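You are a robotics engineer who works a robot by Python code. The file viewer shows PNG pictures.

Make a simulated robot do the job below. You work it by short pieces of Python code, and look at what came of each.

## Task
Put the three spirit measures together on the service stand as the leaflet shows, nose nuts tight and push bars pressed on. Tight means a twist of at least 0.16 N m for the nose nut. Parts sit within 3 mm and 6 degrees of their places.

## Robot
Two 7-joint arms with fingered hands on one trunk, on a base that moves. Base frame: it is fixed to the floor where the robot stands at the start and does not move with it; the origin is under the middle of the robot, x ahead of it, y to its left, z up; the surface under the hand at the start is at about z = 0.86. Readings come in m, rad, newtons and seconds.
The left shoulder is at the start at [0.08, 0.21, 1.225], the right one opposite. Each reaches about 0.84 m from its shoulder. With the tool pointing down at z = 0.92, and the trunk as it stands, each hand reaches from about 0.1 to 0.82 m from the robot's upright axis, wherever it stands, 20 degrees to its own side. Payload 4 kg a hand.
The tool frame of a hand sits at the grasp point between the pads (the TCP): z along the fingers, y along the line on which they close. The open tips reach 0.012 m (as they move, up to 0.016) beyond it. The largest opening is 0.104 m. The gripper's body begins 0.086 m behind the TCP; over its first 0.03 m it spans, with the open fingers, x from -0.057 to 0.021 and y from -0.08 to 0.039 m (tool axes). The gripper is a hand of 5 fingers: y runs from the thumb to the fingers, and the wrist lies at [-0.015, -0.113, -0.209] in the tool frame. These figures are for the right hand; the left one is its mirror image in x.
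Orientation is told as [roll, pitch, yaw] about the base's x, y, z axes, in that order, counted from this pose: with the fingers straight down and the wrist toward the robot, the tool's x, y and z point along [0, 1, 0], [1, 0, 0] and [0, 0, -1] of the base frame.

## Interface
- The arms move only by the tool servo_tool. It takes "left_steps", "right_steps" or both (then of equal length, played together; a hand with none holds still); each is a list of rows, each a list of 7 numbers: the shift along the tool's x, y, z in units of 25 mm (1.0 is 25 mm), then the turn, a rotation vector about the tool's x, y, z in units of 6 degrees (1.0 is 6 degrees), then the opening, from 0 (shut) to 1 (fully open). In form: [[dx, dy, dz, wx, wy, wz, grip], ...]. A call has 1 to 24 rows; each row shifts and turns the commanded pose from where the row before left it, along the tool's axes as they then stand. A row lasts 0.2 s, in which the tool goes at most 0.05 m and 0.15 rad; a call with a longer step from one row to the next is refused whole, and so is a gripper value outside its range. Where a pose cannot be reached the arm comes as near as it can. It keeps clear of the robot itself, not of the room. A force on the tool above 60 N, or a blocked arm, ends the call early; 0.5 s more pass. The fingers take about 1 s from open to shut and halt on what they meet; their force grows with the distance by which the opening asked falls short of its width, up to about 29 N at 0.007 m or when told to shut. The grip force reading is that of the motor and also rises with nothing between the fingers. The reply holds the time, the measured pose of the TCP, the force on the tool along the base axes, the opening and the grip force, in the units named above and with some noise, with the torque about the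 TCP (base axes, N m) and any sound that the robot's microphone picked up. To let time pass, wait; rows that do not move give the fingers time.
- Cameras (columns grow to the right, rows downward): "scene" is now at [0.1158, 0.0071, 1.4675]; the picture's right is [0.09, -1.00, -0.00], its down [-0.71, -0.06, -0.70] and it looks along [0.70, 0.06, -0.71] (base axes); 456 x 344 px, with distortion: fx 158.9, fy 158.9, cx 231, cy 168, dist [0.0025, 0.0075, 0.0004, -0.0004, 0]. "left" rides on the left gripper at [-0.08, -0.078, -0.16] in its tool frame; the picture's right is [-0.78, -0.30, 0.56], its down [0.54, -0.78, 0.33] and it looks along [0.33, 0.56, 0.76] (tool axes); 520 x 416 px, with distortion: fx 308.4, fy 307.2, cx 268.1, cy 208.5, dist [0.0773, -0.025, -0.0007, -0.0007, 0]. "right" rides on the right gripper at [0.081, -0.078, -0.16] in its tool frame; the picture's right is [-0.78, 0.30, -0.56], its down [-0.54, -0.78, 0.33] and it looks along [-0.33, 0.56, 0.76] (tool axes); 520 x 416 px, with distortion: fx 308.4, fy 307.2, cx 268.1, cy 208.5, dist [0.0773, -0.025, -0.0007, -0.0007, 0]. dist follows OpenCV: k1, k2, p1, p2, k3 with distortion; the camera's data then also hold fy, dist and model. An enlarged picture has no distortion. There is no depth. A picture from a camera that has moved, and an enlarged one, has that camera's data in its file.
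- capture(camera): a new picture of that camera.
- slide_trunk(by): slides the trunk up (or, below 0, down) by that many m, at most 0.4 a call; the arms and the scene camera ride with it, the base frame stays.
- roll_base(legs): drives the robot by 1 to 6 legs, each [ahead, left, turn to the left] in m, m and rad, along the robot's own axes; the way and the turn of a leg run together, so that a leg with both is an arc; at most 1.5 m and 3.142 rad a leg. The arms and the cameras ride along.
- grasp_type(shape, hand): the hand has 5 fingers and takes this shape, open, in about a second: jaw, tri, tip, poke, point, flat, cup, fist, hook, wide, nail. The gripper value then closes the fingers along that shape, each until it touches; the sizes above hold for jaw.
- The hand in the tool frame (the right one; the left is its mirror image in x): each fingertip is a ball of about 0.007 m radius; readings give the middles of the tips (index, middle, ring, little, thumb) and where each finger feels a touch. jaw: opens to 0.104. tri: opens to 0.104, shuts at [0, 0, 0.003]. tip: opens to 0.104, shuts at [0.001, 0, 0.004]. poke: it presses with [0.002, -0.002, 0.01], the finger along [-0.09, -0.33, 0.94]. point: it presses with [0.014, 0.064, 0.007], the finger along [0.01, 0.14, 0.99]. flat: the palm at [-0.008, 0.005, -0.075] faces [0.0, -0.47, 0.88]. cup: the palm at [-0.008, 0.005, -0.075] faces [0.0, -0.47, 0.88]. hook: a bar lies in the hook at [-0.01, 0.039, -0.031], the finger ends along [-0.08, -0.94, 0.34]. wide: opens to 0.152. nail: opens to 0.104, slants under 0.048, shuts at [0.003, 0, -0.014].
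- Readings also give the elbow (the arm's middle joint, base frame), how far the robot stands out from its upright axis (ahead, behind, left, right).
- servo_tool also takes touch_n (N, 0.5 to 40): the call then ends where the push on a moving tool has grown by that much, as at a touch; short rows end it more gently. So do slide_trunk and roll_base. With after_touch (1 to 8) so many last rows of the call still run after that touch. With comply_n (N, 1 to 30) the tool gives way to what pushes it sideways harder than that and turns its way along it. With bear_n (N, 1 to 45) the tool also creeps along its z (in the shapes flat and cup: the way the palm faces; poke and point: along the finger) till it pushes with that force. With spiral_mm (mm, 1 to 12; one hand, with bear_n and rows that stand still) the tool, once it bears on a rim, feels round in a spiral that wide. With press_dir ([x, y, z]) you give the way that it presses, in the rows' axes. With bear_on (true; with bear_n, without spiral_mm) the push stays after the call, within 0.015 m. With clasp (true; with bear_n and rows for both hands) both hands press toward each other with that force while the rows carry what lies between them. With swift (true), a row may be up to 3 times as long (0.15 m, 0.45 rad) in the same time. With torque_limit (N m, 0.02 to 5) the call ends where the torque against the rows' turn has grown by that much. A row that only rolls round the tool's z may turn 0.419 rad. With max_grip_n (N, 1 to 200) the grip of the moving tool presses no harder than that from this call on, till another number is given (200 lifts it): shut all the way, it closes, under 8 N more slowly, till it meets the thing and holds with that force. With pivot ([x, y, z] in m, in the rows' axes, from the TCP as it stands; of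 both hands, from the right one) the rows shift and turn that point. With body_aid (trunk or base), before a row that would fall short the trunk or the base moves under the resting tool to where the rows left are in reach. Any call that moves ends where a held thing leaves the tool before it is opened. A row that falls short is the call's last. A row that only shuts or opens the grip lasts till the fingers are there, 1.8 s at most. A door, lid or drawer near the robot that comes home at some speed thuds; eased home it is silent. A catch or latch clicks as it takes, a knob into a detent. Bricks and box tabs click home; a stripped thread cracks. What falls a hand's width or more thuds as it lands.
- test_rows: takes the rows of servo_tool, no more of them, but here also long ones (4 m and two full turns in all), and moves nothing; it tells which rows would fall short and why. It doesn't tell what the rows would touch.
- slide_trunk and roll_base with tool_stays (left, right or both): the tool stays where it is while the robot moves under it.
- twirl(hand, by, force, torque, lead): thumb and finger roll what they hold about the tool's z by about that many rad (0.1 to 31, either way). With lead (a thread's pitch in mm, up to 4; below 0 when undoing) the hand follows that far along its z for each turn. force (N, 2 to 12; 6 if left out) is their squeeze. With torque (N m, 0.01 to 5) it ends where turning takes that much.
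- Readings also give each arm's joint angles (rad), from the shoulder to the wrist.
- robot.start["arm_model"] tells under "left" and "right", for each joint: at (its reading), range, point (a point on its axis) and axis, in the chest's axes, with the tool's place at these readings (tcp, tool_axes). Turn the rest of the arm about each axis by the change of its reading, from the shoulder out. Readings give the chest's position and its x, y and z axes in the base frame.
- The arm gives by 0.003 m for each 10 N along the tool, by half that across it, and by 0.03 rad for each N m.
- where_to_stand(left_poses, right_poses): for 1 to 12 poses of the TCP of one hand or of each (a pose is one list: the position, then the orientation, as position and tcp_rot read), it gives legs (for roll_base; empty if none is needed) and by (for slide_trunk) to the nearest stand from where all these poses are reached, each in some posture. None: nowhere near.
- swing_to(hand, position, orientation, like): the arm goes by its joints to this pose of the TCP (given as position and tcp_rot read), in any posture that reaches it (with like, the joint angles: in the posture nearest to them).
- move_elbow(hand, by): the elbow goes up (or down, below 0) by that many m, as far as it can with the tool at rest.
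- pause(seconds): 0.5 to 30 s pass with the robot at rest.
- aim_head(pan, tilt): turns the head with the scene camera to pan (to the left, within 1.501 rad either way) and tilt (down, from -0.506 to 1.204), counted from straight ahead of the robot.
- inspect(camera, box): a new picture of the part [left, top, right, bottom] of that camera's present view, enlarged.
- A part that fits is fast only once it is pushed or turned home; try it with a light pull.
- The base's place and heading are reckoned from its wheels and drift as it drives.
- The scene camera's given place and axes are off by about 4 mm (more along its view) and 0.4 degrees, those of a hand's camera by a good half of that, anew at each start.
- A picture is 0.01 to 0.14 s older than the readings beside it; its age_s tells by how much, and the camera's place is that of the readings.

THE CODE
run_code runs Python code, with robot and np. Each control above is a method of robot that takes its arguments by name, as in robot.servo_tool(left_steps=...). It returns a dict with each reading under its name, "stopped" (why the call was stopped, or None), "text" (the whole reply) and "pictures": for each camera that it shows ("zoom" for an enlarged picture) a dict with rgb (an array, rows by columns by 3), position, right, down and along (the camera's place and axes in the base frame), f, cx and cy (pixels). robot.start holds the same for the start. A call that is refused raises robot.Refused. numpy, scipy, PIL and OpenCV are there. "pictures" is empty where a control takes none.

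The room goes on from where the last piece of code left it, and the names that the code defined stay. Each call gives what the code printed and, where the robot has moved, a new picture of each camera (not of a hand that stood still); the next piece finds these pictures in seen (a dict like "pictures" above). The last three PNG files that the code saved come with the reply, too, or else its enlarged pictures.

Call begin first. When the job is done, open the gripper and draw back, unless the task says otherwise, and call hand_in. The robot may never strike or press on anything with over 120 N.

Request:
begin()

```text
The code runs in /workdir/runs/start0.
time: 0.0
left_position: [0.4538, 0.1966, 1.1867]
left_tcp_rot: [0.0, -0.001, -0.001]
left_ft_force: [0.1, 0.5, -0.3]
left_wrist_torque: [-0.02, 0.01, -0.01]
left_grip_width: 0.1037
left_gripper_force: 0.0
left_shape: jaw
left_fingertips: [[-0.0061, 0.0583, 0.0028], [0.0105, 0.0596, 0.0049], [0.0271, 0.0595, -0.0002], [0.0436, 0.0575, -0.0193], [0.0005, -0.0585, 0.0021]]
left_joint angles: [0.756, 1.506, -0.756, 1.93, 1.159, -2.014, 0.848]
left_elbow: [0.286, 0.4263, 1.1918]
right_position: [0.5353, -0.2835, 1.1099]
right_tcp_rot: [0.001, 0.001, -0.001]
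right_ft_force: [0.5, -0.3, -0.5]
right_wrist_torque: [0.01, 0.02, -0.03]
right_grip_width: 0.1038
right_gripper_force: 0.0
right_shape: jaw
right_fingertips: [[0.0054, 0.0579, 0.0027], [-0.0108, 0.0591, 0.0035], [-0.0283, 0.0594, -0.0008], [-0.0425, 0.0565, -0.0191], [0.0, -0.059, 0.0015]]
right_joint angles: [0.459, 1.005, -0.264, 1.71, 0.405, -2.004, 0.063]
right_elbow: [0.2971, -0.322, 1.0495]
trunk travel left (down, up): [-0.6, 0.24]
robot x, y, heading: [0.0009, -0.0004, -0.002]
stands out: [0.613, 0.27, 0.501, 0.381]
chest position: [0.0035, 0.0002, 1.2252]
chest axes: [[1.0, 0.0, -0.0028], [0.0, 1.0, -0.0001], [0.0028, 0.0001, 1.0]]
head pan, tilt: [0.086, 0.789]
at 0 s; pictures: scene, right, left
```

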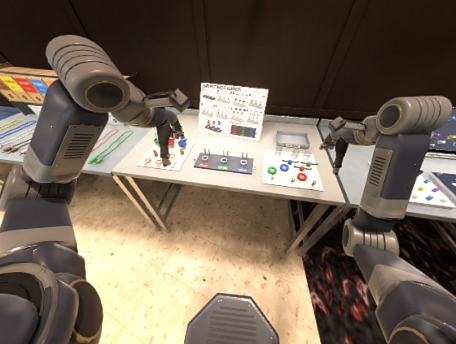

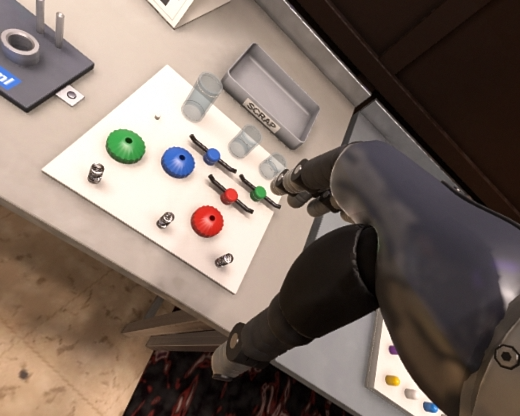

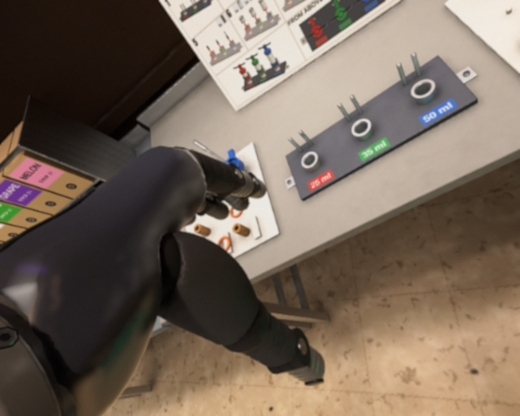

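```python
import numpy as np, cv2
from PIL import Image
print(robot.start.keys())
print(robot.start['arm_model'])
for k,v in robot.start['pictures'].items():
    print(k,{a:b for a,b in v.items() if a!='rgb'})
r=robot.inspect(camera='scene',box=[195,78,271,144])
print(r['text'])
Image.fromarray(r['pictures']['zoom']['rgb']).save('a.png')
r=robot.inspect(camera='scene',box=[130,125,200,180])
Image.fromarray(r['pictures']['zoom']['rgb']).save('b.png')
r=robot.inspect(camera='scene',box=[256,125,332,195])
Image.fromarray(r['pictures']['zoom']['rgb']).save('c.png')
```

```text
dict_keys(['stopped', 'text', 'time', 'left_position', 'left_tcp_rot', 'left_ft_force', 'left_wrist_torque', 'left_grip_width', 'left_gripper_force', 'left_shape', 'left_fingertips', 'left_joint angles', 'left_elbow', 'right_position', 'right_tcp_rot', 'right_ft_force', 'right_wrist_torque', 'right_grip_width', 'right_gripper_force', 'right_shape', 'right_fingertips', 'right_joint angles', 'right_elbow', 'trunk travel left (down, up)', 'robot x, y, heading', 'stands out', 'chest position', 'chest axes', 'head pan, tilt', 'pictures', 'arm_model'])
{'left': {'at': [0.7559, 1.50587, -0.75625, 1.93086, 1.1582, -2.01463, 0.84875], 'range': [[-1.8675, 1.8675], [-1.15192, 2.16421], [-2.56563, 2.56563], [0.03491, 2.56563], [-2.86234, 2.86234], [-2.00713, 2.00713], [-3.00197, 3.00197]], 'point': [[0.0764, 0.2099, 0.0703], [0.0766, 0.2099, 0.0003], [0.1419, 0.2715, -0.0053], [0.2844, 0.4246, -0.033], [0.2879, 0.35, 0.0305], [0.3317, 0.2116, 0.1738], [0.3741, 0.2117, 0.1181]], 'axis': [[-0.0028, -0.0001, 1.0], [0.686, -0.7276, 0.0019], [-0.7262, -0.6846, 0.0627], [0.4686, -0.5598, -0.6834], [-0.2148, 0.6782, -0.7028], [-0.5971, -0.6606, -0.455], [-0.6057, -0.0005, 0.7957]], 'slides': [False, False, False, False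, False, False, False], 'tcp': [0.4462, 0.1968, -0.0348], 'tool_axes': [[0.0, 1.0, 0.0007], [1.0, 0.0, 0.0049], [0.0049, 0.0007, -1.0]]}, 'right': {'at': [0.45815, 1.00479, -0.26337, 1.70955, 0.40561, -2.00381, 0.06283], 'range': [[-1.8675, 1.8675], [-1.15192, 2.16421], [-2.56563, 2.56563], [0.03491, 2.56563], [-2.86234, 2.86234], [-2.00713, 2.00713], [-3.00197, 3.00197]], 'point': [[0.0764, -0.2101, 0.0703], [0.0766, -0.2101, 0.0003], [0.1448, -0.2437, -0.0478], [0.2926, -0.3222, -0.1763], [0.3208, -0.3094, -0.0833], [0.416, -0.298, 0.0968], [0.4584, -0.2979, 0.0411]], 'axis': [[0.0028, 0.0001, -1.0], [-0.4423, -0.8969, -0.0013], [0.7584, -0.3733, -0.5343], [-0.3025, -0.9277, 0.2188], [0.4668, 0.0559, 0.8826], [0.05, -0.9981, 0.0368], [0.6055, 0.001, -0.7958]], 'slides': [False, False, False, False, False, False, False], 'tcp': [0.5304, -0.2827, -0.1119], 'tool_axes': [[-0.0001, 1.0, 0.0012], [1.0, 0.0001, 0.0047], [0.0047, 0.0012, -1.0]]}}
scene {'position': array([0.1158, 0.0071, 1.4675]), 'right': array([ 8.580e-02, -9.963e-01, -2.000e-04]), 'down': array([-0.7089, -0.0609, -0.7027]), 'along': array([ 0.7   ,  0.0604, -0.7115]), 'f': 158.9, 'cx': 231.0, 'cy': 168.0, 'fy': 158.9, 'dist': array([ 0.0025,  0.0075,  0.0004, -0.0004,  0.    ]), 'model': 'radial', 'age_s': 0.049}
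right {'position': array([ 0.4585, -0.2021,  1.2714]), 'right': array([ 0.2962, -0.7773,  0.555 ]), 'down': array([-0.7774, -0.5339, -0.3327]), 'along': array([ 0.5549, -0.3328, -0.7624]), 'f': 308.4, 'cx': 268.1, 'cy': 208.5, 'fy': 307.2, 'dist': array([ 0.0773, -0.025 , -0.0007, -0.0007,  0.    ]), 'model': 'radial', 'age_s': 0.034}
left {'position': array([0.3757, 0.1173, 1.348 ]), 'right': array([-0.2959, -0.7758, -0.5573]), 'down': array([-0.7773,  0.5347, -0.3316]), 'along': array([ 0.5552,  0.335 , -0.7612]), 'f': 308.4, 'cx': 268.1, 'cy': 208.5, 'fy': 307.2, 'dist': array([ 0.0773, -0.025 , -0.0007, -0.0007,  0.    ]), 'model': 'radial', 'age_s': 0.044}
5.27 times; it has an f, cx and cy of its own
at 0 s; pictures: a.png, b.png, c.png
```

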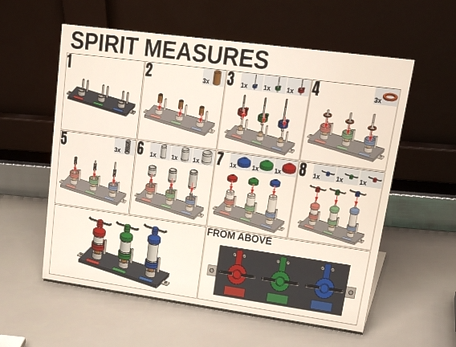

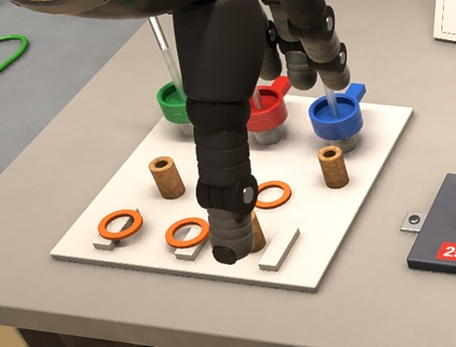

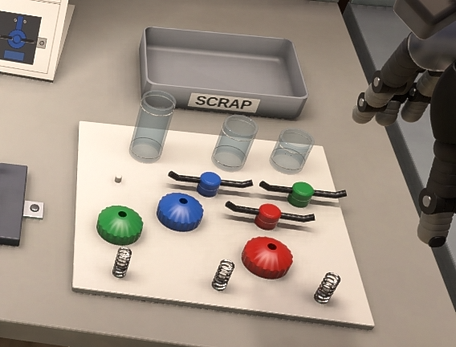

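```python
def zoom(cam,box,name=None,scale=2):
    r=robot.inspect(camera=cam,box=[float(b) for b in box])
    p=r['pictures']['zoom']
    if name:
        im=Image.fromarray(p['rgb'])
        if scale!=1: im=im.resize((int(im.width*scale),int(im.height*scale)),Image.LANCZOS)
        im.save(name)
    return p
p=zoom('scene',[196,82,272,139],'a.png',3)
print({a:b for a,b in p.items() if a!='rgb'},p['rgb'].shape)
p=zoom('scene',[186,140,262,184],'b.png',2.5)
p=zoom('left',[160,0,340,120],'c.png',2)
```

```text
{'position': array([0.1158, 0.0071, 1.4675]), 'right': array([ 8.580e-02, -9.963e-01, -2.000e-04]), 'down': array([-0.7089, -0.0609, -0.7027]), 'along': array([ 0.7   ,  0.0604, -0.7115]), 'f': 953.3, 'cx': 209.8, 'cy': 518.0, 'age_s': 0.049} (347, 456, 3)
at 0 s; pictures: a.png, b.png, c.png
```

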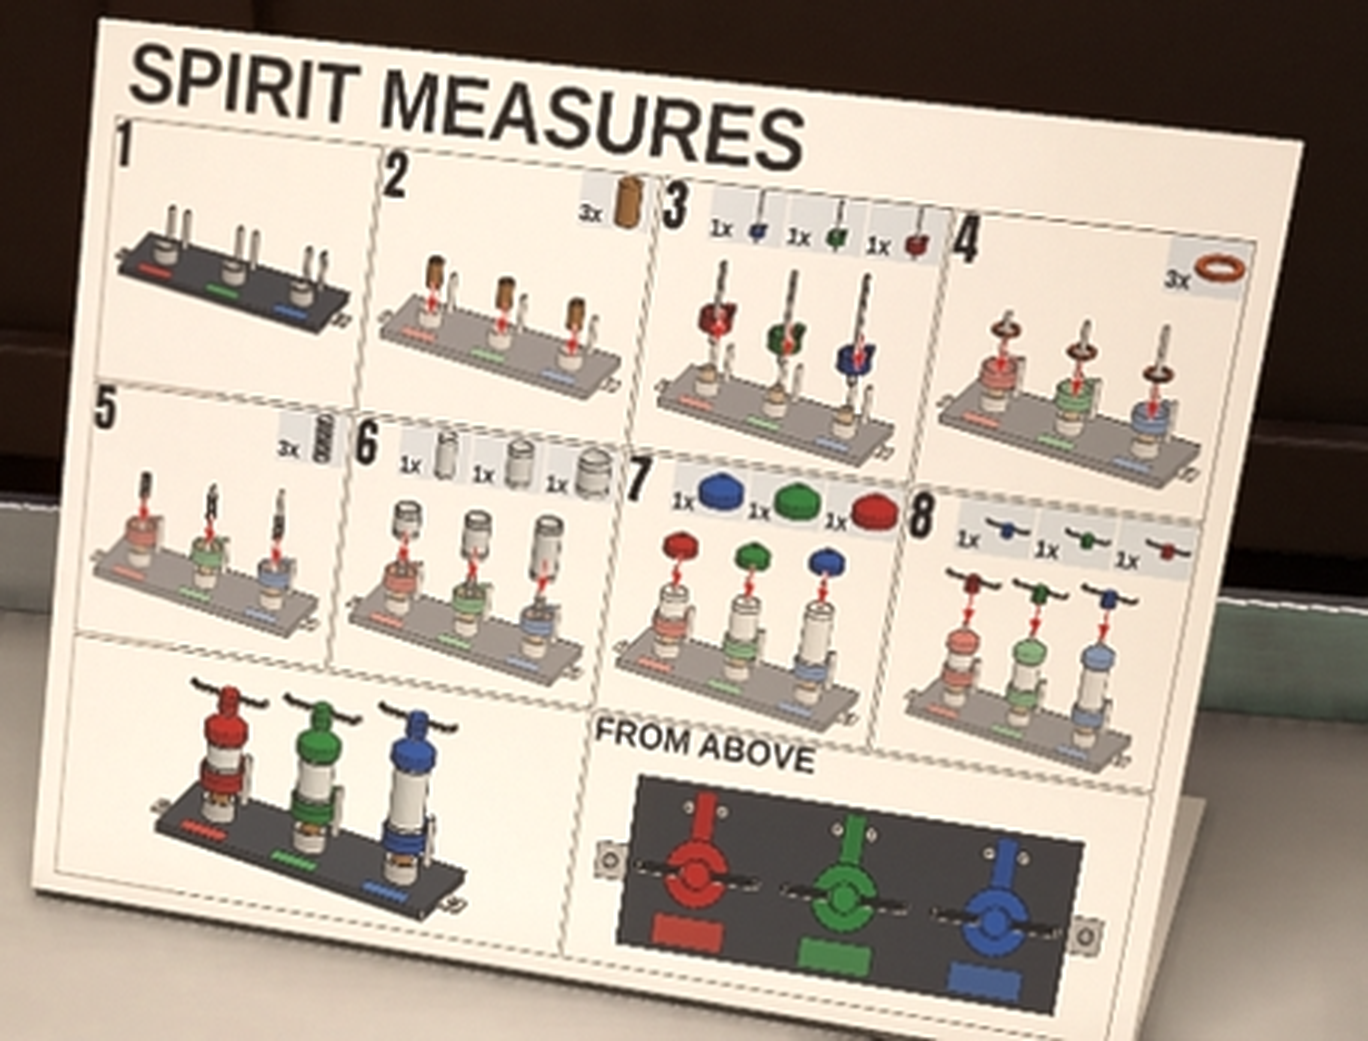

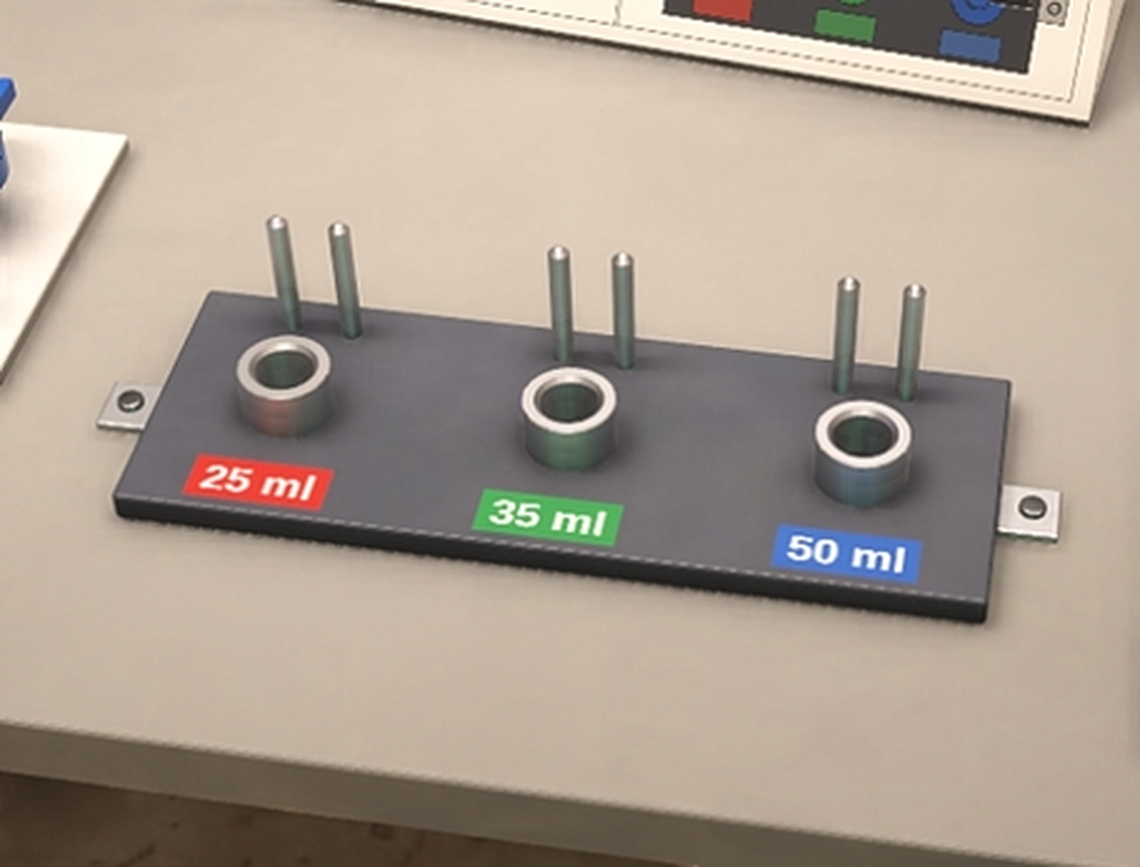

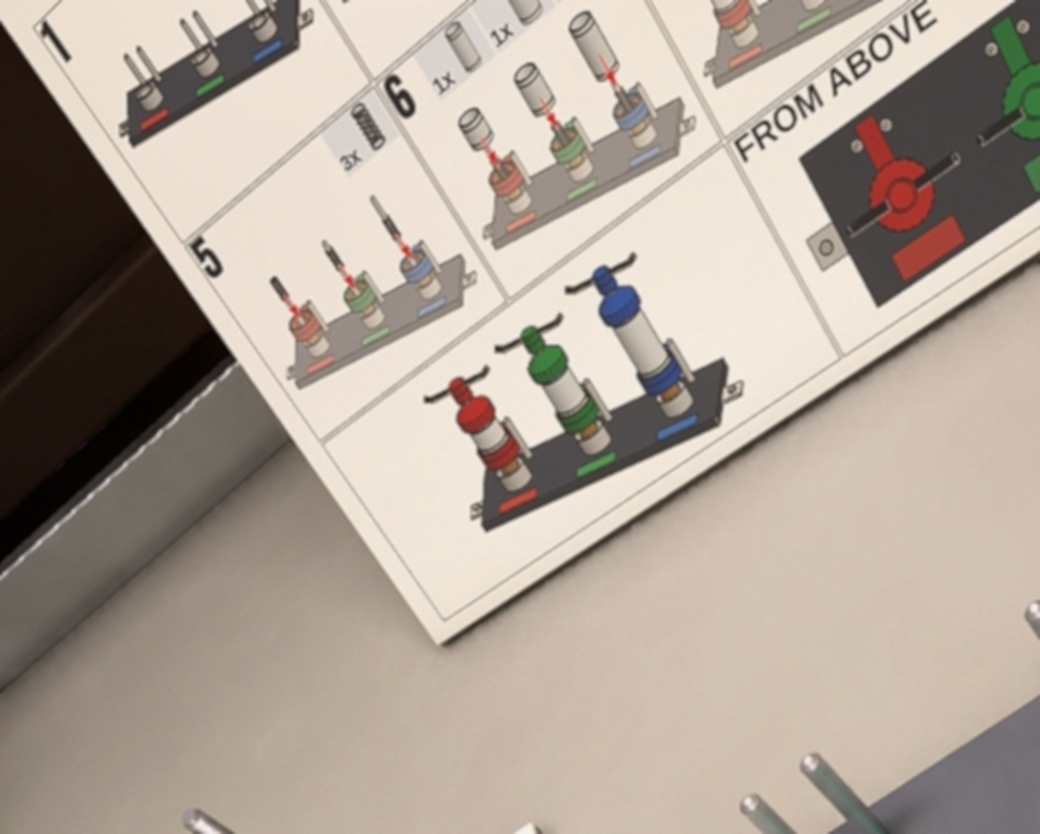

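```python
from scipy.spatial.transform import Rotation as Rot
R0=np.array([[0,1,0],[1,0,0],[0,0,-1]],float).T
np.set_printoptions(precision=4,suppress=True,linewidth=160)
def rpy2R(rpy): return Rot.from_euler('xyz',rpy).as_matrix()@R0
def R2rpy(R): return Rot.from_matrix(R@R0.T).as_euler('xyz')
S={'last':robot.start}
def ray(p,u,v):
    if 'dist' in p and p.get('dist') is not None:
        K=np.array([[p['f'],0,p['cx']],[0,p.get('fy',p['f']),p['cy']],[0,0,1]])
        x,y=cv2.undistortPoints(np.array([[[u,v]]],float),K,np.array(p['dist'],float))[0,0]
    else:
        x=(u-p['cx'])/p['f'];y=(v-p['cy'])/p['f']
    d=np.array(p['along'])+x*np.array(p['right'])+y*np.array(p['down'])
    return np.array(p['position']),d/np.linalg.norm(d)
def onz(p,u,v,z):
    o,d=ray(p,u,v); return o+d*(z-o[2])/d[2]
def proj(p,X):
    X=np.atleast_2d(np.array(X,float))-p['position']
    c=np.stack([X@p['right'],X@p['down'],X@p['along']],1)
    if 'dist' in p and p.get('dist') is not None:
        K=np.array([[p['f'],0,p['cx']],[0,p.get('fy',p['f']),p['cy']],[0,0,1]])
        uv=cv2.projectPoints(c,np.zeros(3),np.zeros(3),K,np.array(p['dist'],float))[0][:,0]
    else:
        uv=np.stack([p['cx']+p['f']*c[:,0]/c[:,2],p['cy']+p['f']*c[:,1]/c[:,2]],1)
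    return uv if len(uv)>1 else uv[0]
def tri(obs):
    A=np.zeros((3,3));b=np.zeros(3)
    rs=[ray(*o) for o in obs]
    for o,d in rs:
        M=np.eye(3)-np.outer(d,d);A+=M;b+=M@o
    X=np.linalg.solve(A,b)
    return X,[float(np.linalg.norm(np.cross(X-o,d))) for o,d in rs]
p=zoom('right',[60,90,240,234],'a.png',2)
p=zoom('right',[160,50,320,178],'b.png',2)
p=zoom('right',[140,150,300,278],'c.png',2)
sc=robot.start['pictures']['scene']
for n,uv in dict(stand=(225,163),Lmat=(163,155),Rmat=(293,172),edge=(230,192),leaf=(230,138)).items(): print(n,onz(sc,*uv,0.86))
```

```text
stand [0.7495 0.0952 0.86  ]
Lmat [0.7859 0.4635 0.86  ]
Rmat [ 0.712  -0.2677  0.86  ]
edge [0.556  0.0498 0.86  ]
leaf [0.9904 0.0891 0.86  ]
at 0 s; pictures: a.png, b.png, c.png
```

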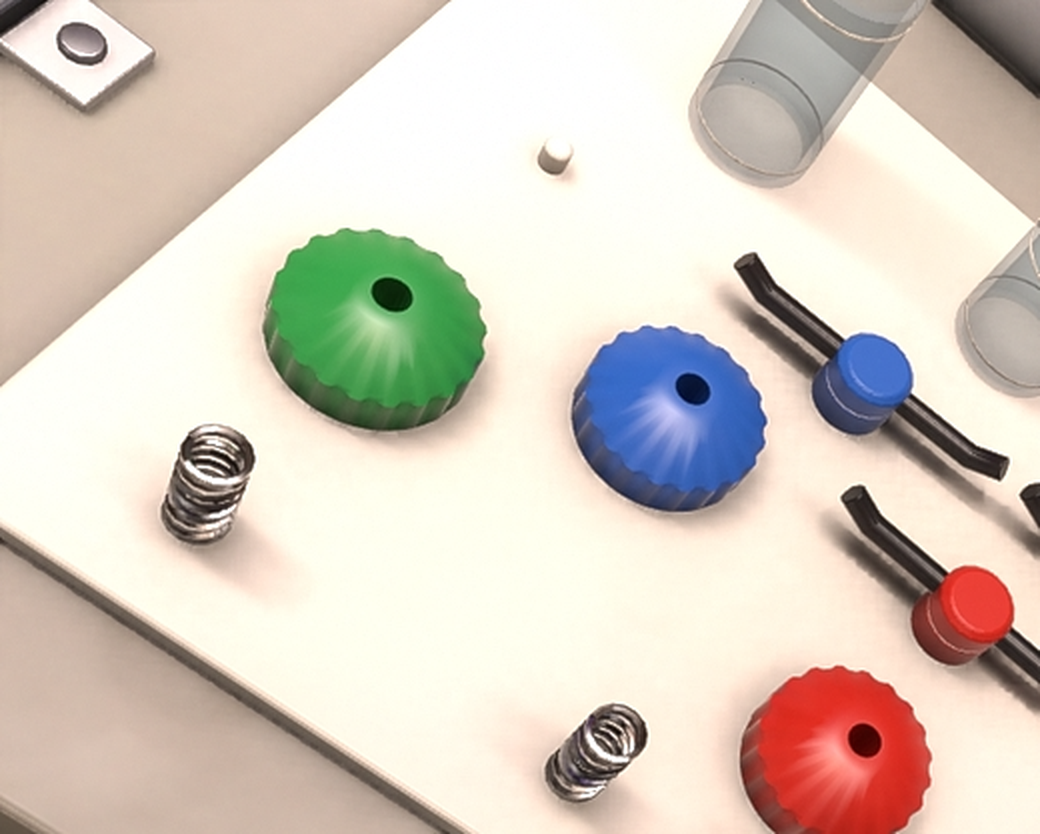

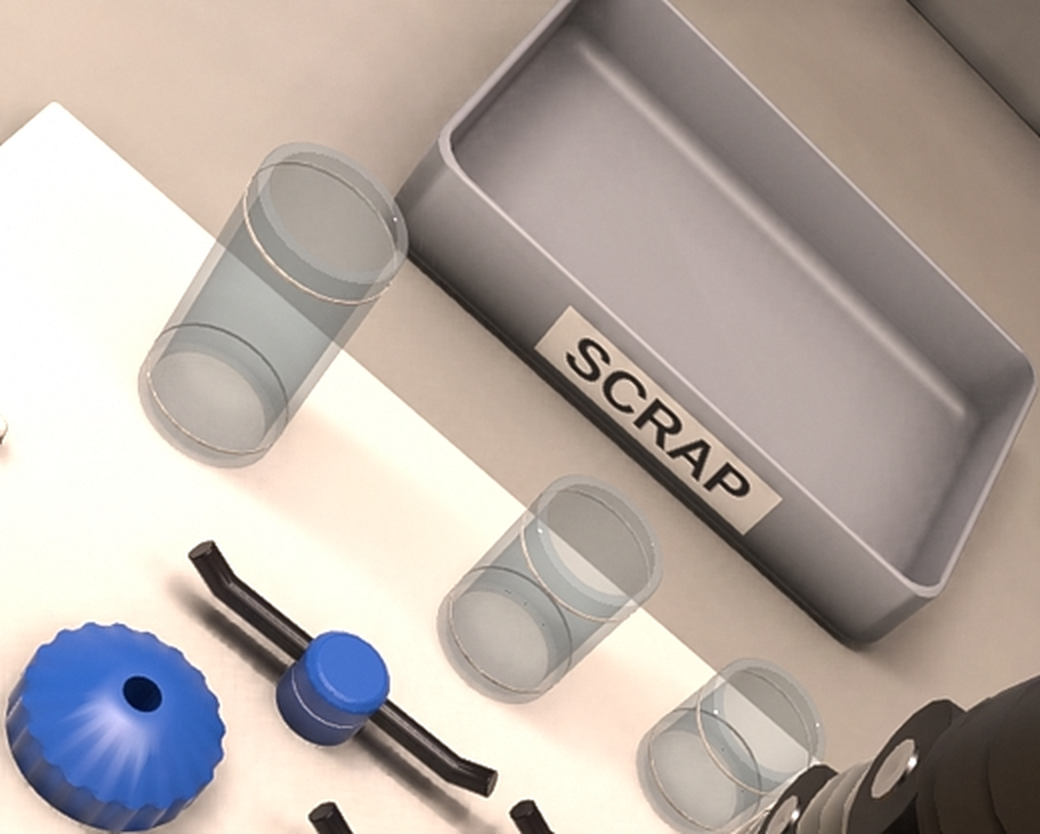

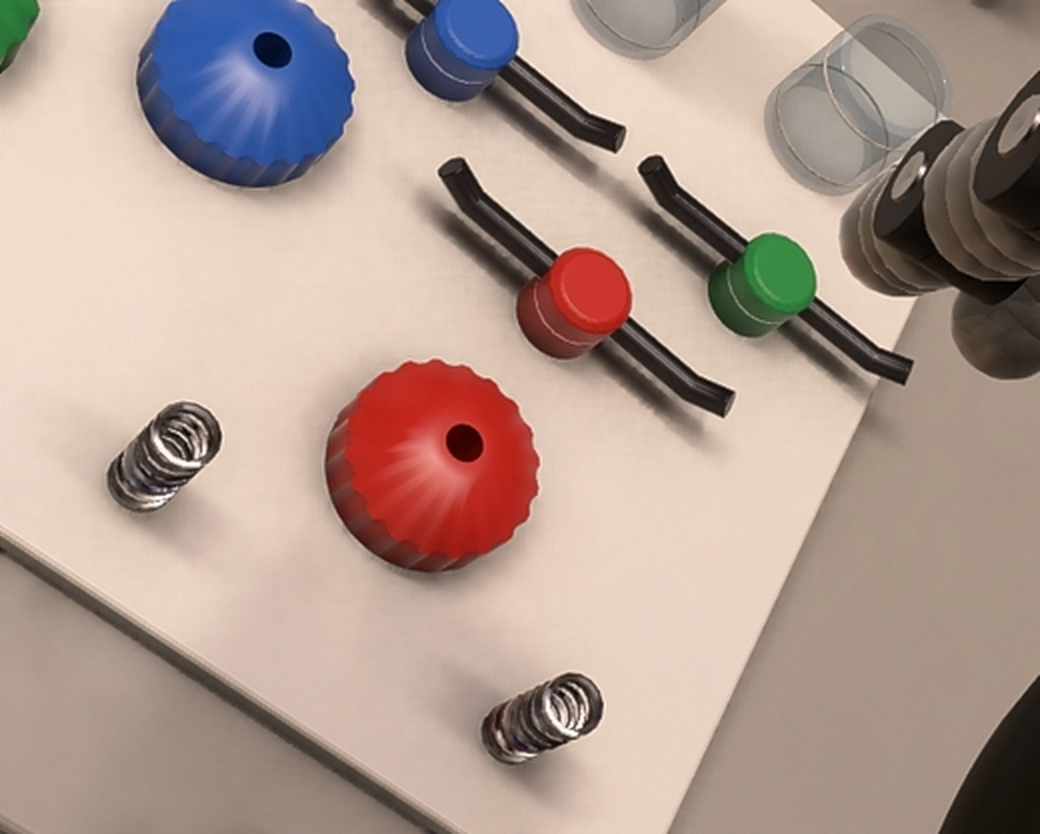

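```python
p=zoom('scene',[100,100,360,296],'a.png',2.5)
PA=p
print({a:b for a,b in p.items() if a!='rgb'},p['rgb'].shape)
for n,uv,z in [('edgeL',(113,171),.86),('edgeR',(345,203),.86),('base',(235,294),.3),('base',(235,294),.2),('base',(235,294),.4),('legL',(163,228),0),('legR',(288,252),0)]: print(n,onz(sc,*uv,z))
print(robot.where_to_stand(left_poses=[[0.79,0.46,0.9,0,0,0],[0.75,0.0,0.95,0,0,0],[0.75,0.18,1.08,0,0,0]],right_poses=[[0.71,-0.27,0.88,0,0,0],[0.75,0.18,1.08,0,0,0]]))
```

```text
{'position': array([0.1158, 0.0071, 1.4675]), 'right': array([ 0.0858, -0.9963, -0.0002]), 'down': array([-0.7089, -0.0609, -0.7027]), 'along': array([ 0.7   ,  0.0604, -0.7115]), 'f': 280.2, 'cx': 229.4, 'cy': 121.0, 'age_s': 0.049} (347, 456, 3)
edgeL [0.6386 0.6745 0.86  ]
edgeR [ 0.541  -0.4599  0.86  ]
base [ 0.2478 -0.0047  0.3   ]
base [ 0.2591 -0.0057  0.2   ]
base [ 0.2365 -0.0037  0.4   ]
legL [0.7118 0.7028 0.    ]
legR [ 0.5999 -0.4383  0.    ]
{'stopped': None, 'text': 'legs: [[0.225, 0.075, 0.0]]\nby: 0.0', 'legs': [[0.225, 0.075, 0.0]], 'by': 0.0, 'pictures': {}}
at 0 s; pictures: scene, a.png
```

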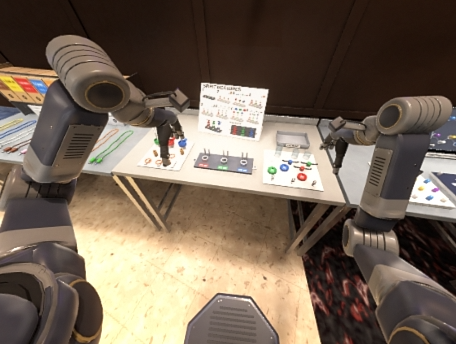

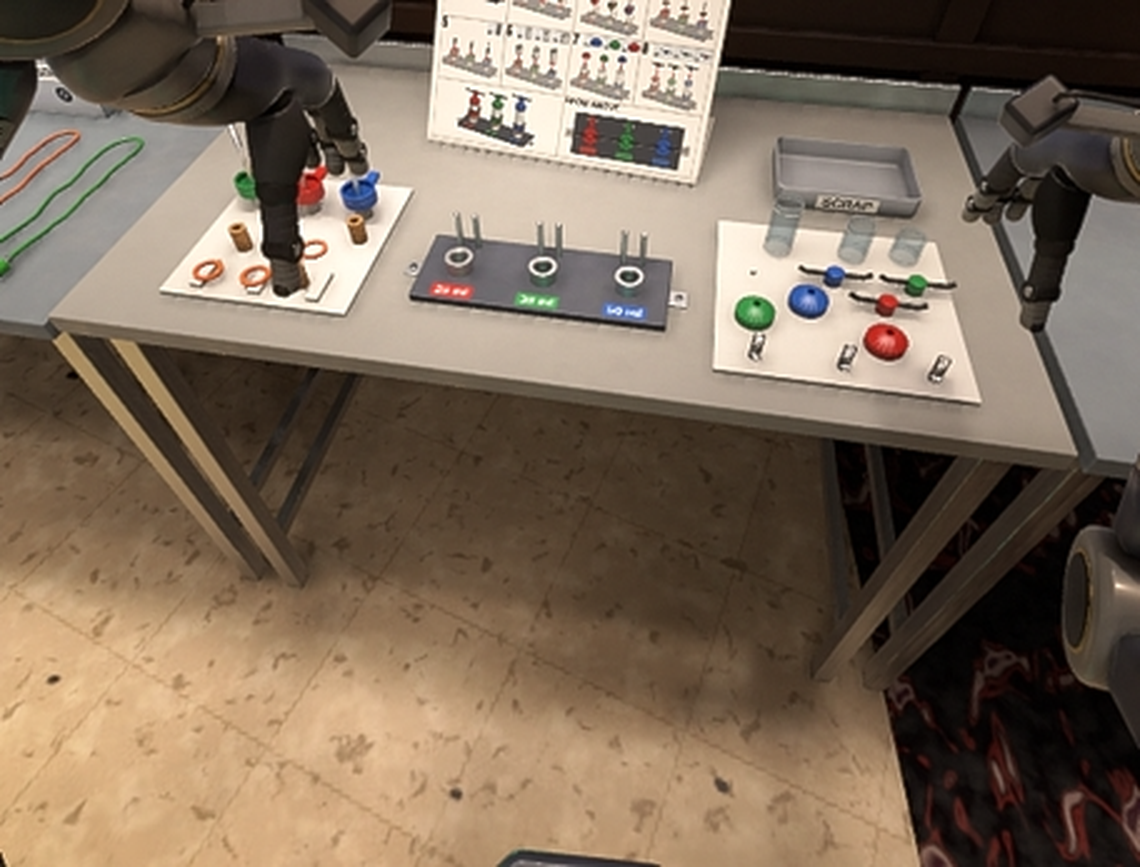

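```python
def st(r,keys=None):
    S['last']=r
    return r
def brief(r,h=None):
    out=[]
    if r.get('stopped'): out.append('STOPPED: '+str(r['stopped']))
    for hh in ([h] if h else ['left','right']):
        if hh+'_position' in r:
            out.append(f"{hh} p={np.array(r[hh+'_position'])} rpy={np.array(r[hh+'_tcp_rot'])} F={r[hh+'_ft_force']} T={r[hh+'_wrist_torque']} w={r[hh+'_grip_width']} gf={r[hh+'_gripper_force']}")
    known=set(robot.start.keys())
    for k in r:
        if k not in known: out.append(f'  {k}: {r[k]}')
    print('\n'.join(out))
r=st(robot.roll_base(legs=[[0.0,0.12,0],[0.25,0,0],[0,0,-0.086]]))
print(r['text'])
r=st(robot.aim_head(pan=0.0,tilt=0.95))
print(r['text'])
```

```text
time: 3.9
left_position: [0.7188, 0.2786, 1.1876]
left_tcp_rot: [0.002, 0.002, -0.085]
left_ft_force: [-0.4, 0.2, -0.2]
left_wrist_torque: [0.0, -0.03, -0.02]
left_grip_width: 0.1037
left_gripper_force: 0.1
left_shape: jaw
left_fingertips: [[-0.0061, 0.0583, 0.0028], [0.0105, 0.0596, 0.0049], [0.0271, 0.0595, -0.0002], [0.0436, 0.0575, -0.0193], [0.0005, -0.0585, 0.0021]]
left_joint angles: [0.756, 1.506, -0.756, 1.93, 1.159, -2.016, 0.848]
left_elbow: [0.5738, 0.5215, 1.1889]
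right_position: [0.7624, -0.2057, 1.1101]
right_tcp_rot: [0.001, 0.002, -0.084]
right_ft_force: [-0.3, 0.5, -0.5]
right_wrist_torque: [-0.02, 0.0, -0.02]
right_grip_width: 0.1037
right_gripper_force: 0.0
right_shape: jaw
right_fingertips: [[0.0054, 0.0579, 0.0027], [-0.0108, 0.0591, 0.0035], [-0.0283, 0.0594, -0.0008], [-0.0425, 0.0565, -0.0191], [0.0, -0.059, 0.0015]]
right_joint angles: [0.457, 1.005, -0.264, 1.709, 0.405, -2.004, 0.063]
right_elbow: [0.5189, -0.2238, 1.0458]
trunk travel left (down, up): [-0.6, 0.24]
robot x, y, heading: [0.2501, 0.1168, -0.083]
stands out: [0.613, 0.27, 0.501, 0.381]
chest position: [0.2536, 0.1206, 1.2249]
chest axes: [[0.9965, -0.0832, -0.003], [0.0832, 0.9965, 0.0004], [0.0029, -0.0006, 1.0]]
head pan, tilt: [0.086, 0.789]
time: 5.0
left_position: [0.7185, 0.2791, 1.1876]
left_tcp_rot: [0.0, 0.002, -0.085]
left_ft_force: [-0.3, 0.4, 0.3]
left_wrist_torque: [0.0, 0.0, 0.0]
left_grip_width: 0.1037
left_gripper_force: 0.0
left_shape: jaw
left_fingertips: [[-0.0061, 0.0583, 0.0028], [0.0105, 0.0596, 0.0049], [0.0271, 0.0595, -0.0002], [0.0436, 0.0575, -0.0193], [0.0005, -0.0585, 0.0021]]
left_joint angles: [0.756, 1.506, -0.756, 1.93, 1.159, -2.016, 0.848]
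left_elbow: [0.5738, 0.5215, 1.1889]
right_position: [0.7621, -0.2053, 1.1104]
right_tcp_rot: [0.001, 0.002, -0.084]
right_ft_force: [0.4, 0.2, -0.3]
right_wrist_torque: [-0.01, 0.02, 0.01]
right_grip_width: 0.1037
right_gripper_force: 0.0
right_shape: jaw
right_fingertips: [[0.0054, 0.0579, 0.0027], [-0.0108, 0.0591, 0.0035], [-0.0283, 0.0594, -0.0008], [-0.0425, 0.0565, -0.0191], [0.0, -0.059, 0.0015]]
right_joint angles: [0.457, 1.005, -0.264, 1.709, 0.405, -2.005, 0.063]
right_elbow: [0.5189, -0.2238, 1.0458]
trunk travel left (down, up): [-0.6, 0.24]
robot x, y, heading: [0.2501, 0.1168, -0.083]
stands out: [0.613, 0.27, 0.501, 0.381]
chest position: [0.2534, 0.121, 1.2249]
chest axes: [[0.9965, -0.0832, -0.0028], [0.0832, 0.9965, -0.0001], [0.0028, -0.0002, 1.0]]
head pan, tilt: [-0.002, 0.949]
at 5 s; pictures: scene, right, left
```

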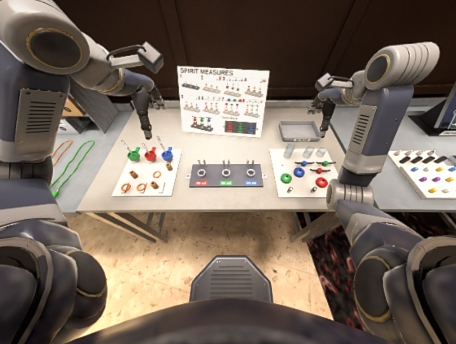

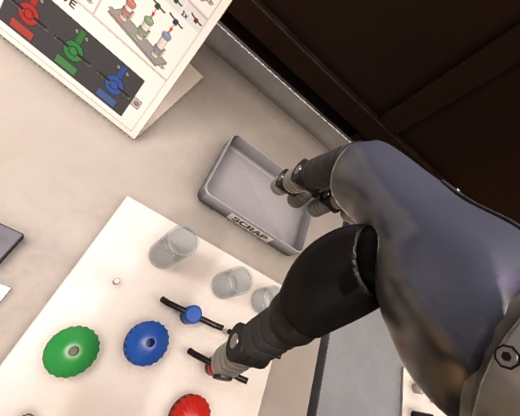

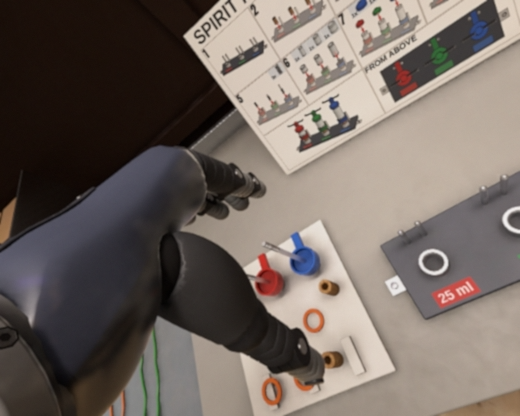

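```python
p=zoom('scene',[108,132,184,200],'a.png',2.6); PL=p
p=zoom('scene',[176,66,272,140],'b.png',3)
p=zoom('left',[240,225,400,410],'c.png',2.5)
```

```text
at 5 s; pictures: a.png, b.png, c.png
```

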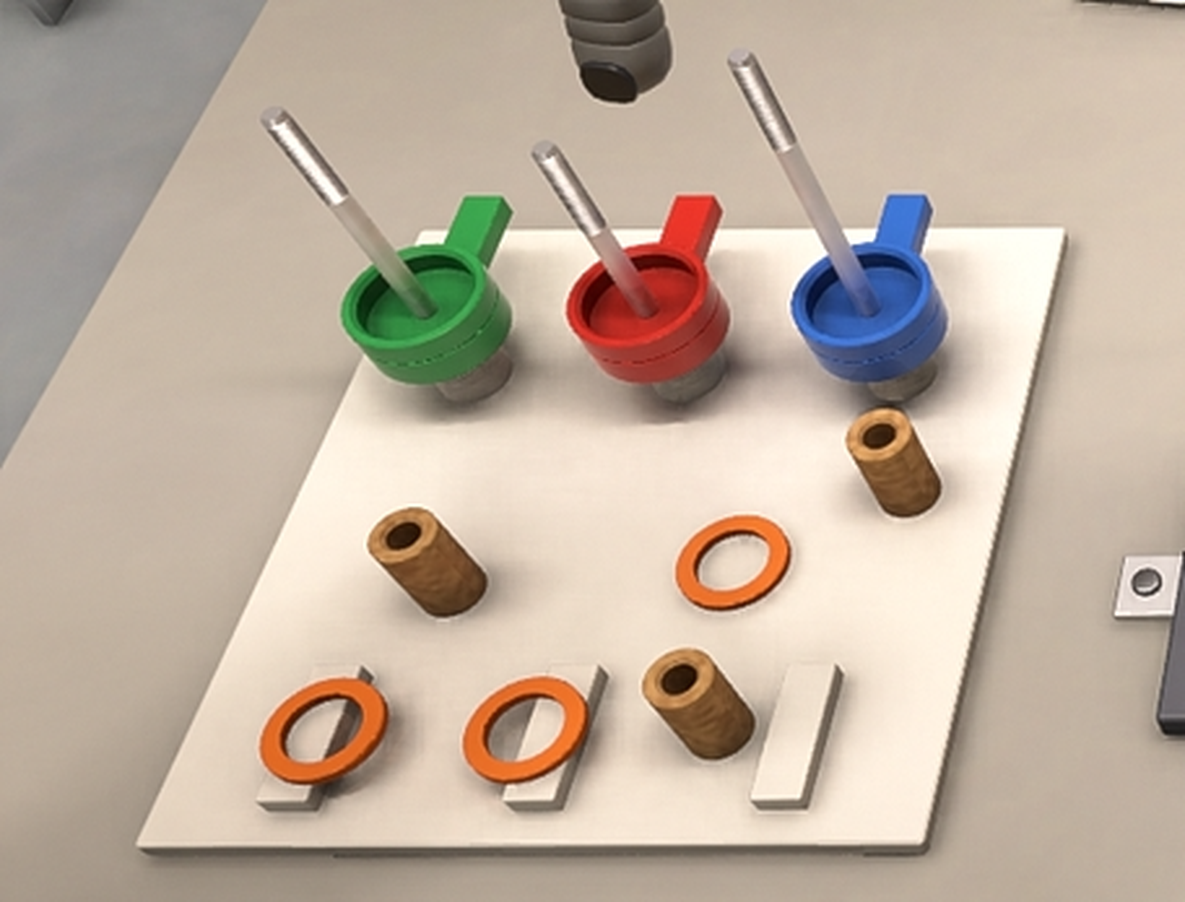

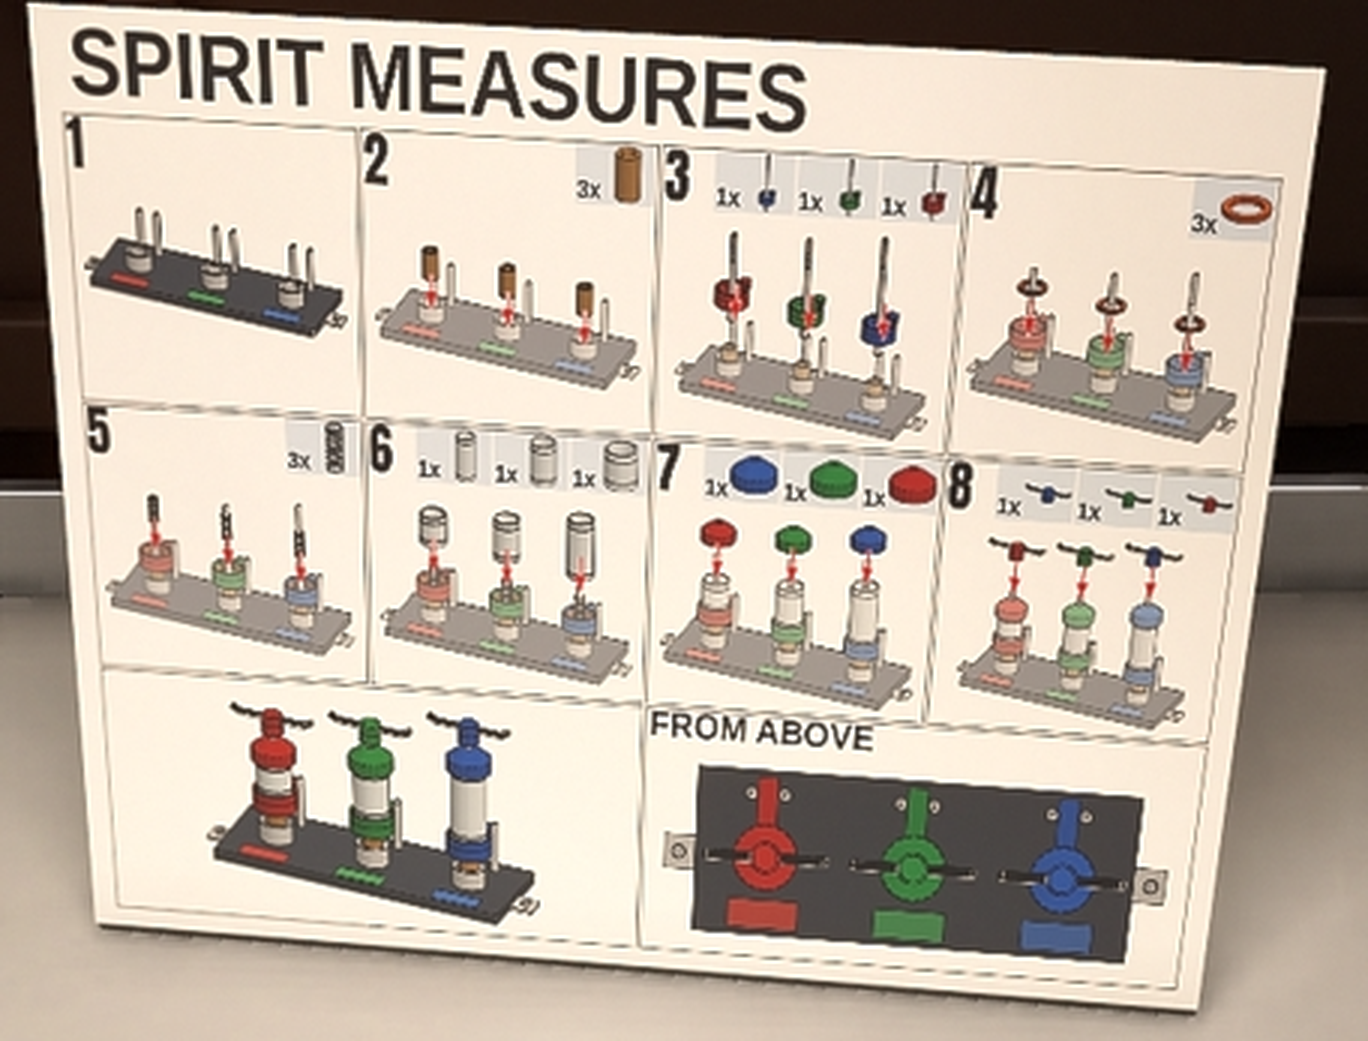

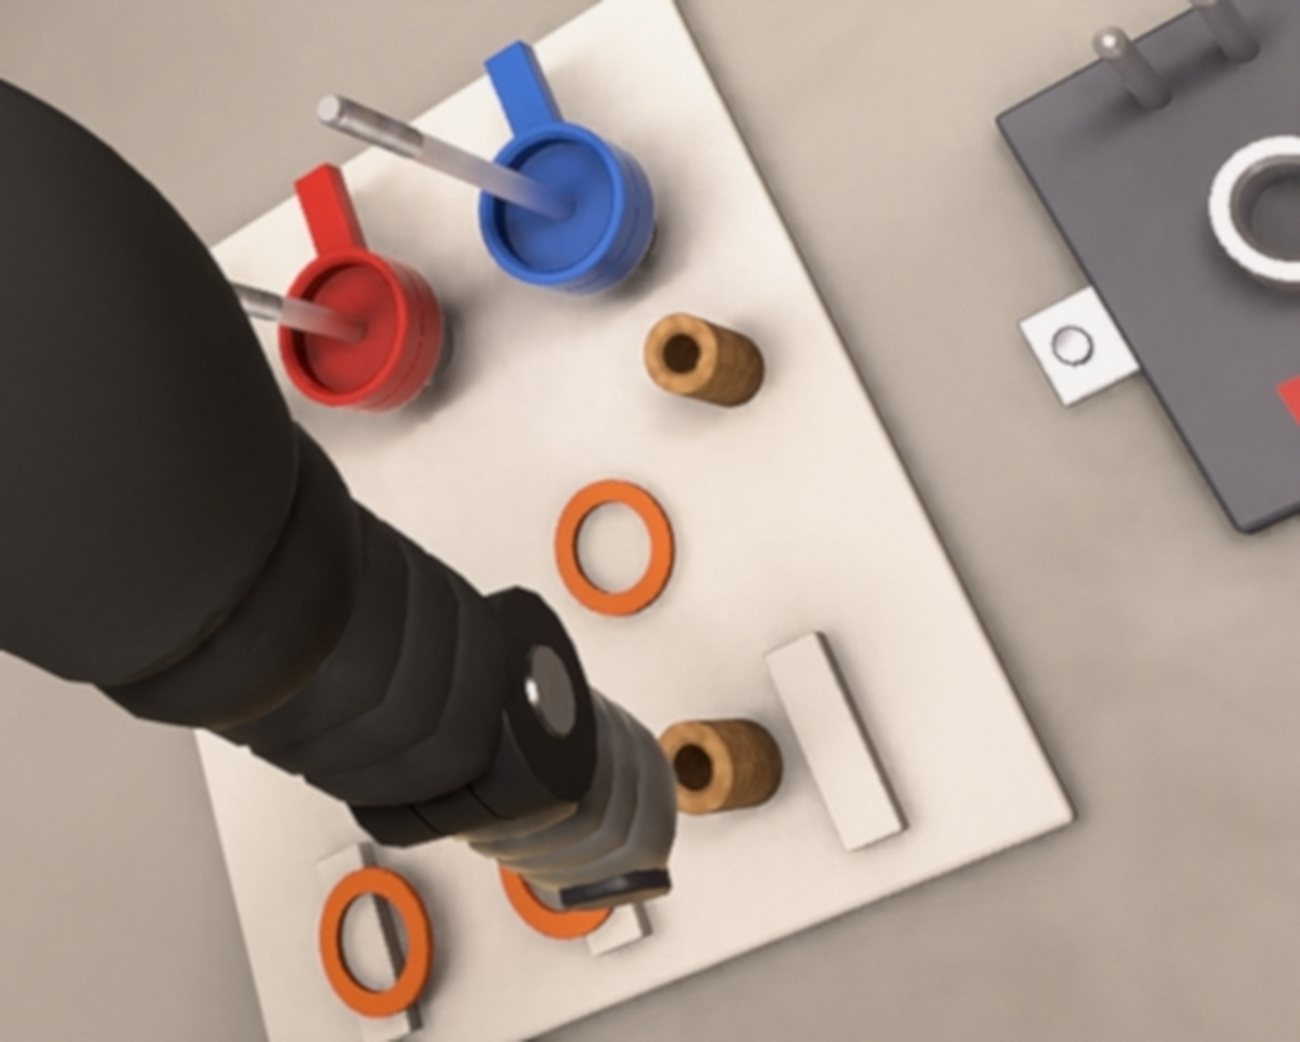

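```python
G={'left':1.0,'right':1.0}
def rd():
    return S['last']
def pose(h,r=None):
    r=r or S['last']
    return np.array(r[h+'_position'],float),rpy2R(r[h+'_tcp_rot'])
def mkrows(p0,Ra,targets,g,step=0.02,rstep=0.1):
    rows=[];p=p0.copy();R=Ra.copy()
    for (p1,R1) in targets:
        p1=np.array(p1,float)
        rv=Rot.from_matrix(R.T@R1).as_rotvec()
        n=int(max(1,np.ceil(np.linalg.norm(p1-p)/step-1e-6),np.ceil(np.linalg.norm(rv)/rstep-1e-6)))
        dp=(p1-p)/n;dR=Rot.from_rotvec(rv/n).as_matrix()
        for i in range(n):
            rows.append(list(R.T@dp/0.025)+list(rv/n/np.radians(6))+[g])
            p=p+dp;R=R@dR
    return [[float(x) for x in r] for r in rows]
def servo(h,rows,**kw):
    r=robot.servo_tool(**{h+'_steps':rows},**kw); S['last']=r; G[h]=rows[-1][6]; return r
def grip(h,g,n=1,**kw):
    return servo(h,[[0,0,0,0,0,0,float(g)]]*n,**kw)
def tips(h,r=None):
    r=r or S['last']; return np.array(r[h+'_fingertips'])
for sh in ['tri','nail','tip']:
    r=st(robot.grasp_type(shape=sh,hand='left')); G['left']=1.0
    print(sh,r['left_grip_width'],tips('left').tolist())
    for g in [0.55,0.4,0.2,0.0]:
        r=grip('left',g); print('  ',g,r['left_grip_width'],r['left_gripper_force'],tips('left').tolist())
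r=grip('left',0.3)
print(r['text'])
p=zoom('scene',[90,30,190,150],'a.png',2.5)
```

```text
tri 0.1022 [[-0.0085, 0.0577, 0.0027], [0.0093, 0.0595, 0.0038], [0.0252, -0.0064, -0.0533], [0.036, -0.0092, -0.0564], [0.0005, -0.0585, 0.0021]]
   0.55 0.0562 0.0 [[-0.009, 0.0366, 0.0042], [0.0099, 0.0352, 0.0044], [0.0256, -0.007, -0.0556], [0.0355, -0.008, -0.0616], [0.0001, -0.0359, 0.0028]]
   0.4 0.0382 0.0 [[-0.0092, 0.0254, 0.0039], [0.0087, 0.0261, 0.0037], [0.0252, -0.007, -0.0559], [0.0355, -0.008, -0.0616], [-0.0001, -0.0241, 0.0019]]
   0.2 0.0205 0.0 [[-0.0087, 0.0171, 0.004], [0.0093, 0.0164, 0.0035], [0.0253, -0.0073, -0.0558], [0.0355, -0.008, -0.0616], [-0.0007, -0.0179, 0.0027]]
   0.0 0.0 25.9 [[-0.0084, 0.003, 0.0043], [0.0088, 0.003, 0.0037], [0.0253, -0.0073, -0.0558], [0.0355, -0.008, -0.0616], [0.0007, -0.0061, 0.0031]]
nail 0.0962 [[-0.0011, 0.056, 0.0028], [0.0093, -0.0051, -0.0455], [0.0249, -0.0073, -0.0557], [0.0362, -0.0079, -0.0632], [-0.0004, -0.0529, 0.0044]]
   0.55 0.0575 0.1 [[-0.0001, 0.036, -0.0072], [0.008, -0.0038, -0.0478], [0.0245, -0.0074, -0.0546], [0.0373, -0.0082, -0.0618], [0.0003, -0.036, -0.0079]]
   0.4 0.0422 0.2 [[-0.001, 0.0278, -0.0138], [0.0074, -0.003, -0.0469], [0.0245, -0.0074, -0.0546], [0.0363, -0.0083, -0.0623], [-0.0002, -0.0275, -0.0145]]
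   0.2 0.0204 0.0 [[-0.0022, 0.0178, -0.014], [0.009, -0.0047, -0.0476], [0.0245, -0.0074, -0.0546], [0.0363, -0.0083, -0.0623], [-0.0031, -0.018, -0.015]]
   0.0 0.0001 21.7 [[-0.0041, 0.0041, -0.0129], [0.009, -0.0047, -0.0476], [0.0245, -0.0074, -0.0546], [0.0363, -0.0083, -0.0623], [-0.0029, -0.0068, -0.0139]]
tip 0.0951 [[-0.0002, 0.0548, 0.0026], [0.009, -0.0047, -0.0476], [0.0253, -0.0075, -0.0562], [0.0363, -0.0083, -0.0623], [0.0002, -0.0566, 0.0016]]
   0.55 0.0552 0.1 [[0.0005, 0.0353, 0.0033], [0.009, -0.0047, -0.0476], [0.0249, -0.0071, -0.0549], [0.036, -0.0085, -0.0608], [0.0003, -0.0367, 0.0031]]
   0.4 0.0415 0.1 [[-0.0003, 0.027, 0.0046], [0.009, -0.0047, -0.0476], [0.0249, -0.0071, -0.0549], [0.0354, -0.0078, -0.0623], [0.0008, -0.0299, 0.0031]]
   0.2 0.019 0.1 [[-0.0011, 0.0154, 0.0038], [0.009, -0.0047, -0.0476], [0.0253, -0.007, -0.056], [0.0354, -0.0078, -0.0623], [0.0001, -0.0159, 0.0026]]
   0.0 0.0002 28.4 [[-0.0017, 0.0033, 0.0044], [0.0078, -0.0043, -0.0489], [0.025, -0.007, -0.0573], [0.0366, -0.0075, -0.0643], [0.0006, -0.0049, 0.0023]]
time: 25.9
left_position: [0.7182, 0.2788, 1.1888]
left_tcp_rot: [0.0, 0.002, -0.085]
left_ft_force: [-0.6, 0.6, -0.5]
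left_mean force: [0.05, 0.16, -0.15]
left_wrist_torque: [-0.02, -0.02, 0.01]
left_grip_width: 0.0293
left_gripper_force: 0.1
left_shape: tip
left_fingertips: [[0.0006, 0.0216, 0.0037], [0.0083, -0.0035, -0.0467], [0.0248, -0.0064, -0.055], [0.0368, -0.0075, -0.0613], [0.0005, -0.0243, 0.0026]]
left_joint angles: [0.756, 1.506, -0.752, 1.932, 1.162, -2.019, 0.85]
left_elbow: [0.5738, 0.5215, 1.1889]
right_position: [0.7621, -0.2052, 1.1104]
right_tcp_rot: [0.001, 0.002, -0.084]
right_ft_force: [-0.1, -0.4, -0.5]
right_mean force: [0.18, 0.14, -0.01]
right_wrist_torque: [0.01, 0.03, -0.02]
right_grip_width: 0.1037
right_gripper_force: 0.1
right_shape: jaw
right_fingertips: [[0.0054, 0.0579, 0.0027], [-0.0108, 0.0591, 0.0035], [-0.0283, 0.0594, -0.0008], [-0.0425, 0.0565, -0.0191], [0.0, -0.059, 0.0015]]
right_joint angles: [0.457, 1.005, -0.264, 1.709, 0.405, -2.005, 0.063]
right_elbow: [0.5189, -0.2238, 1.0458]
left joints allow a turn about the tool's z of: [2.094, -0.349]
trunk travel left (down, up): [-0.6, 0.24]
robot x, y, heading: [0.2501, 0.1168, -0.083]
stands out: [0.613, 0.27, 0.501, 0.381]
chest position: [0.2534, 0.1211, 1.2249]
chest axes: [[0.9965, -0.0832, -0.0028], [0.0832, 0.9965, -0.0001], [0.0028, -0.0002, 1.0]]
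head pan, tilt: [-0.002, 0.949]
at 26 s; pictures: scene, left, a.png
```

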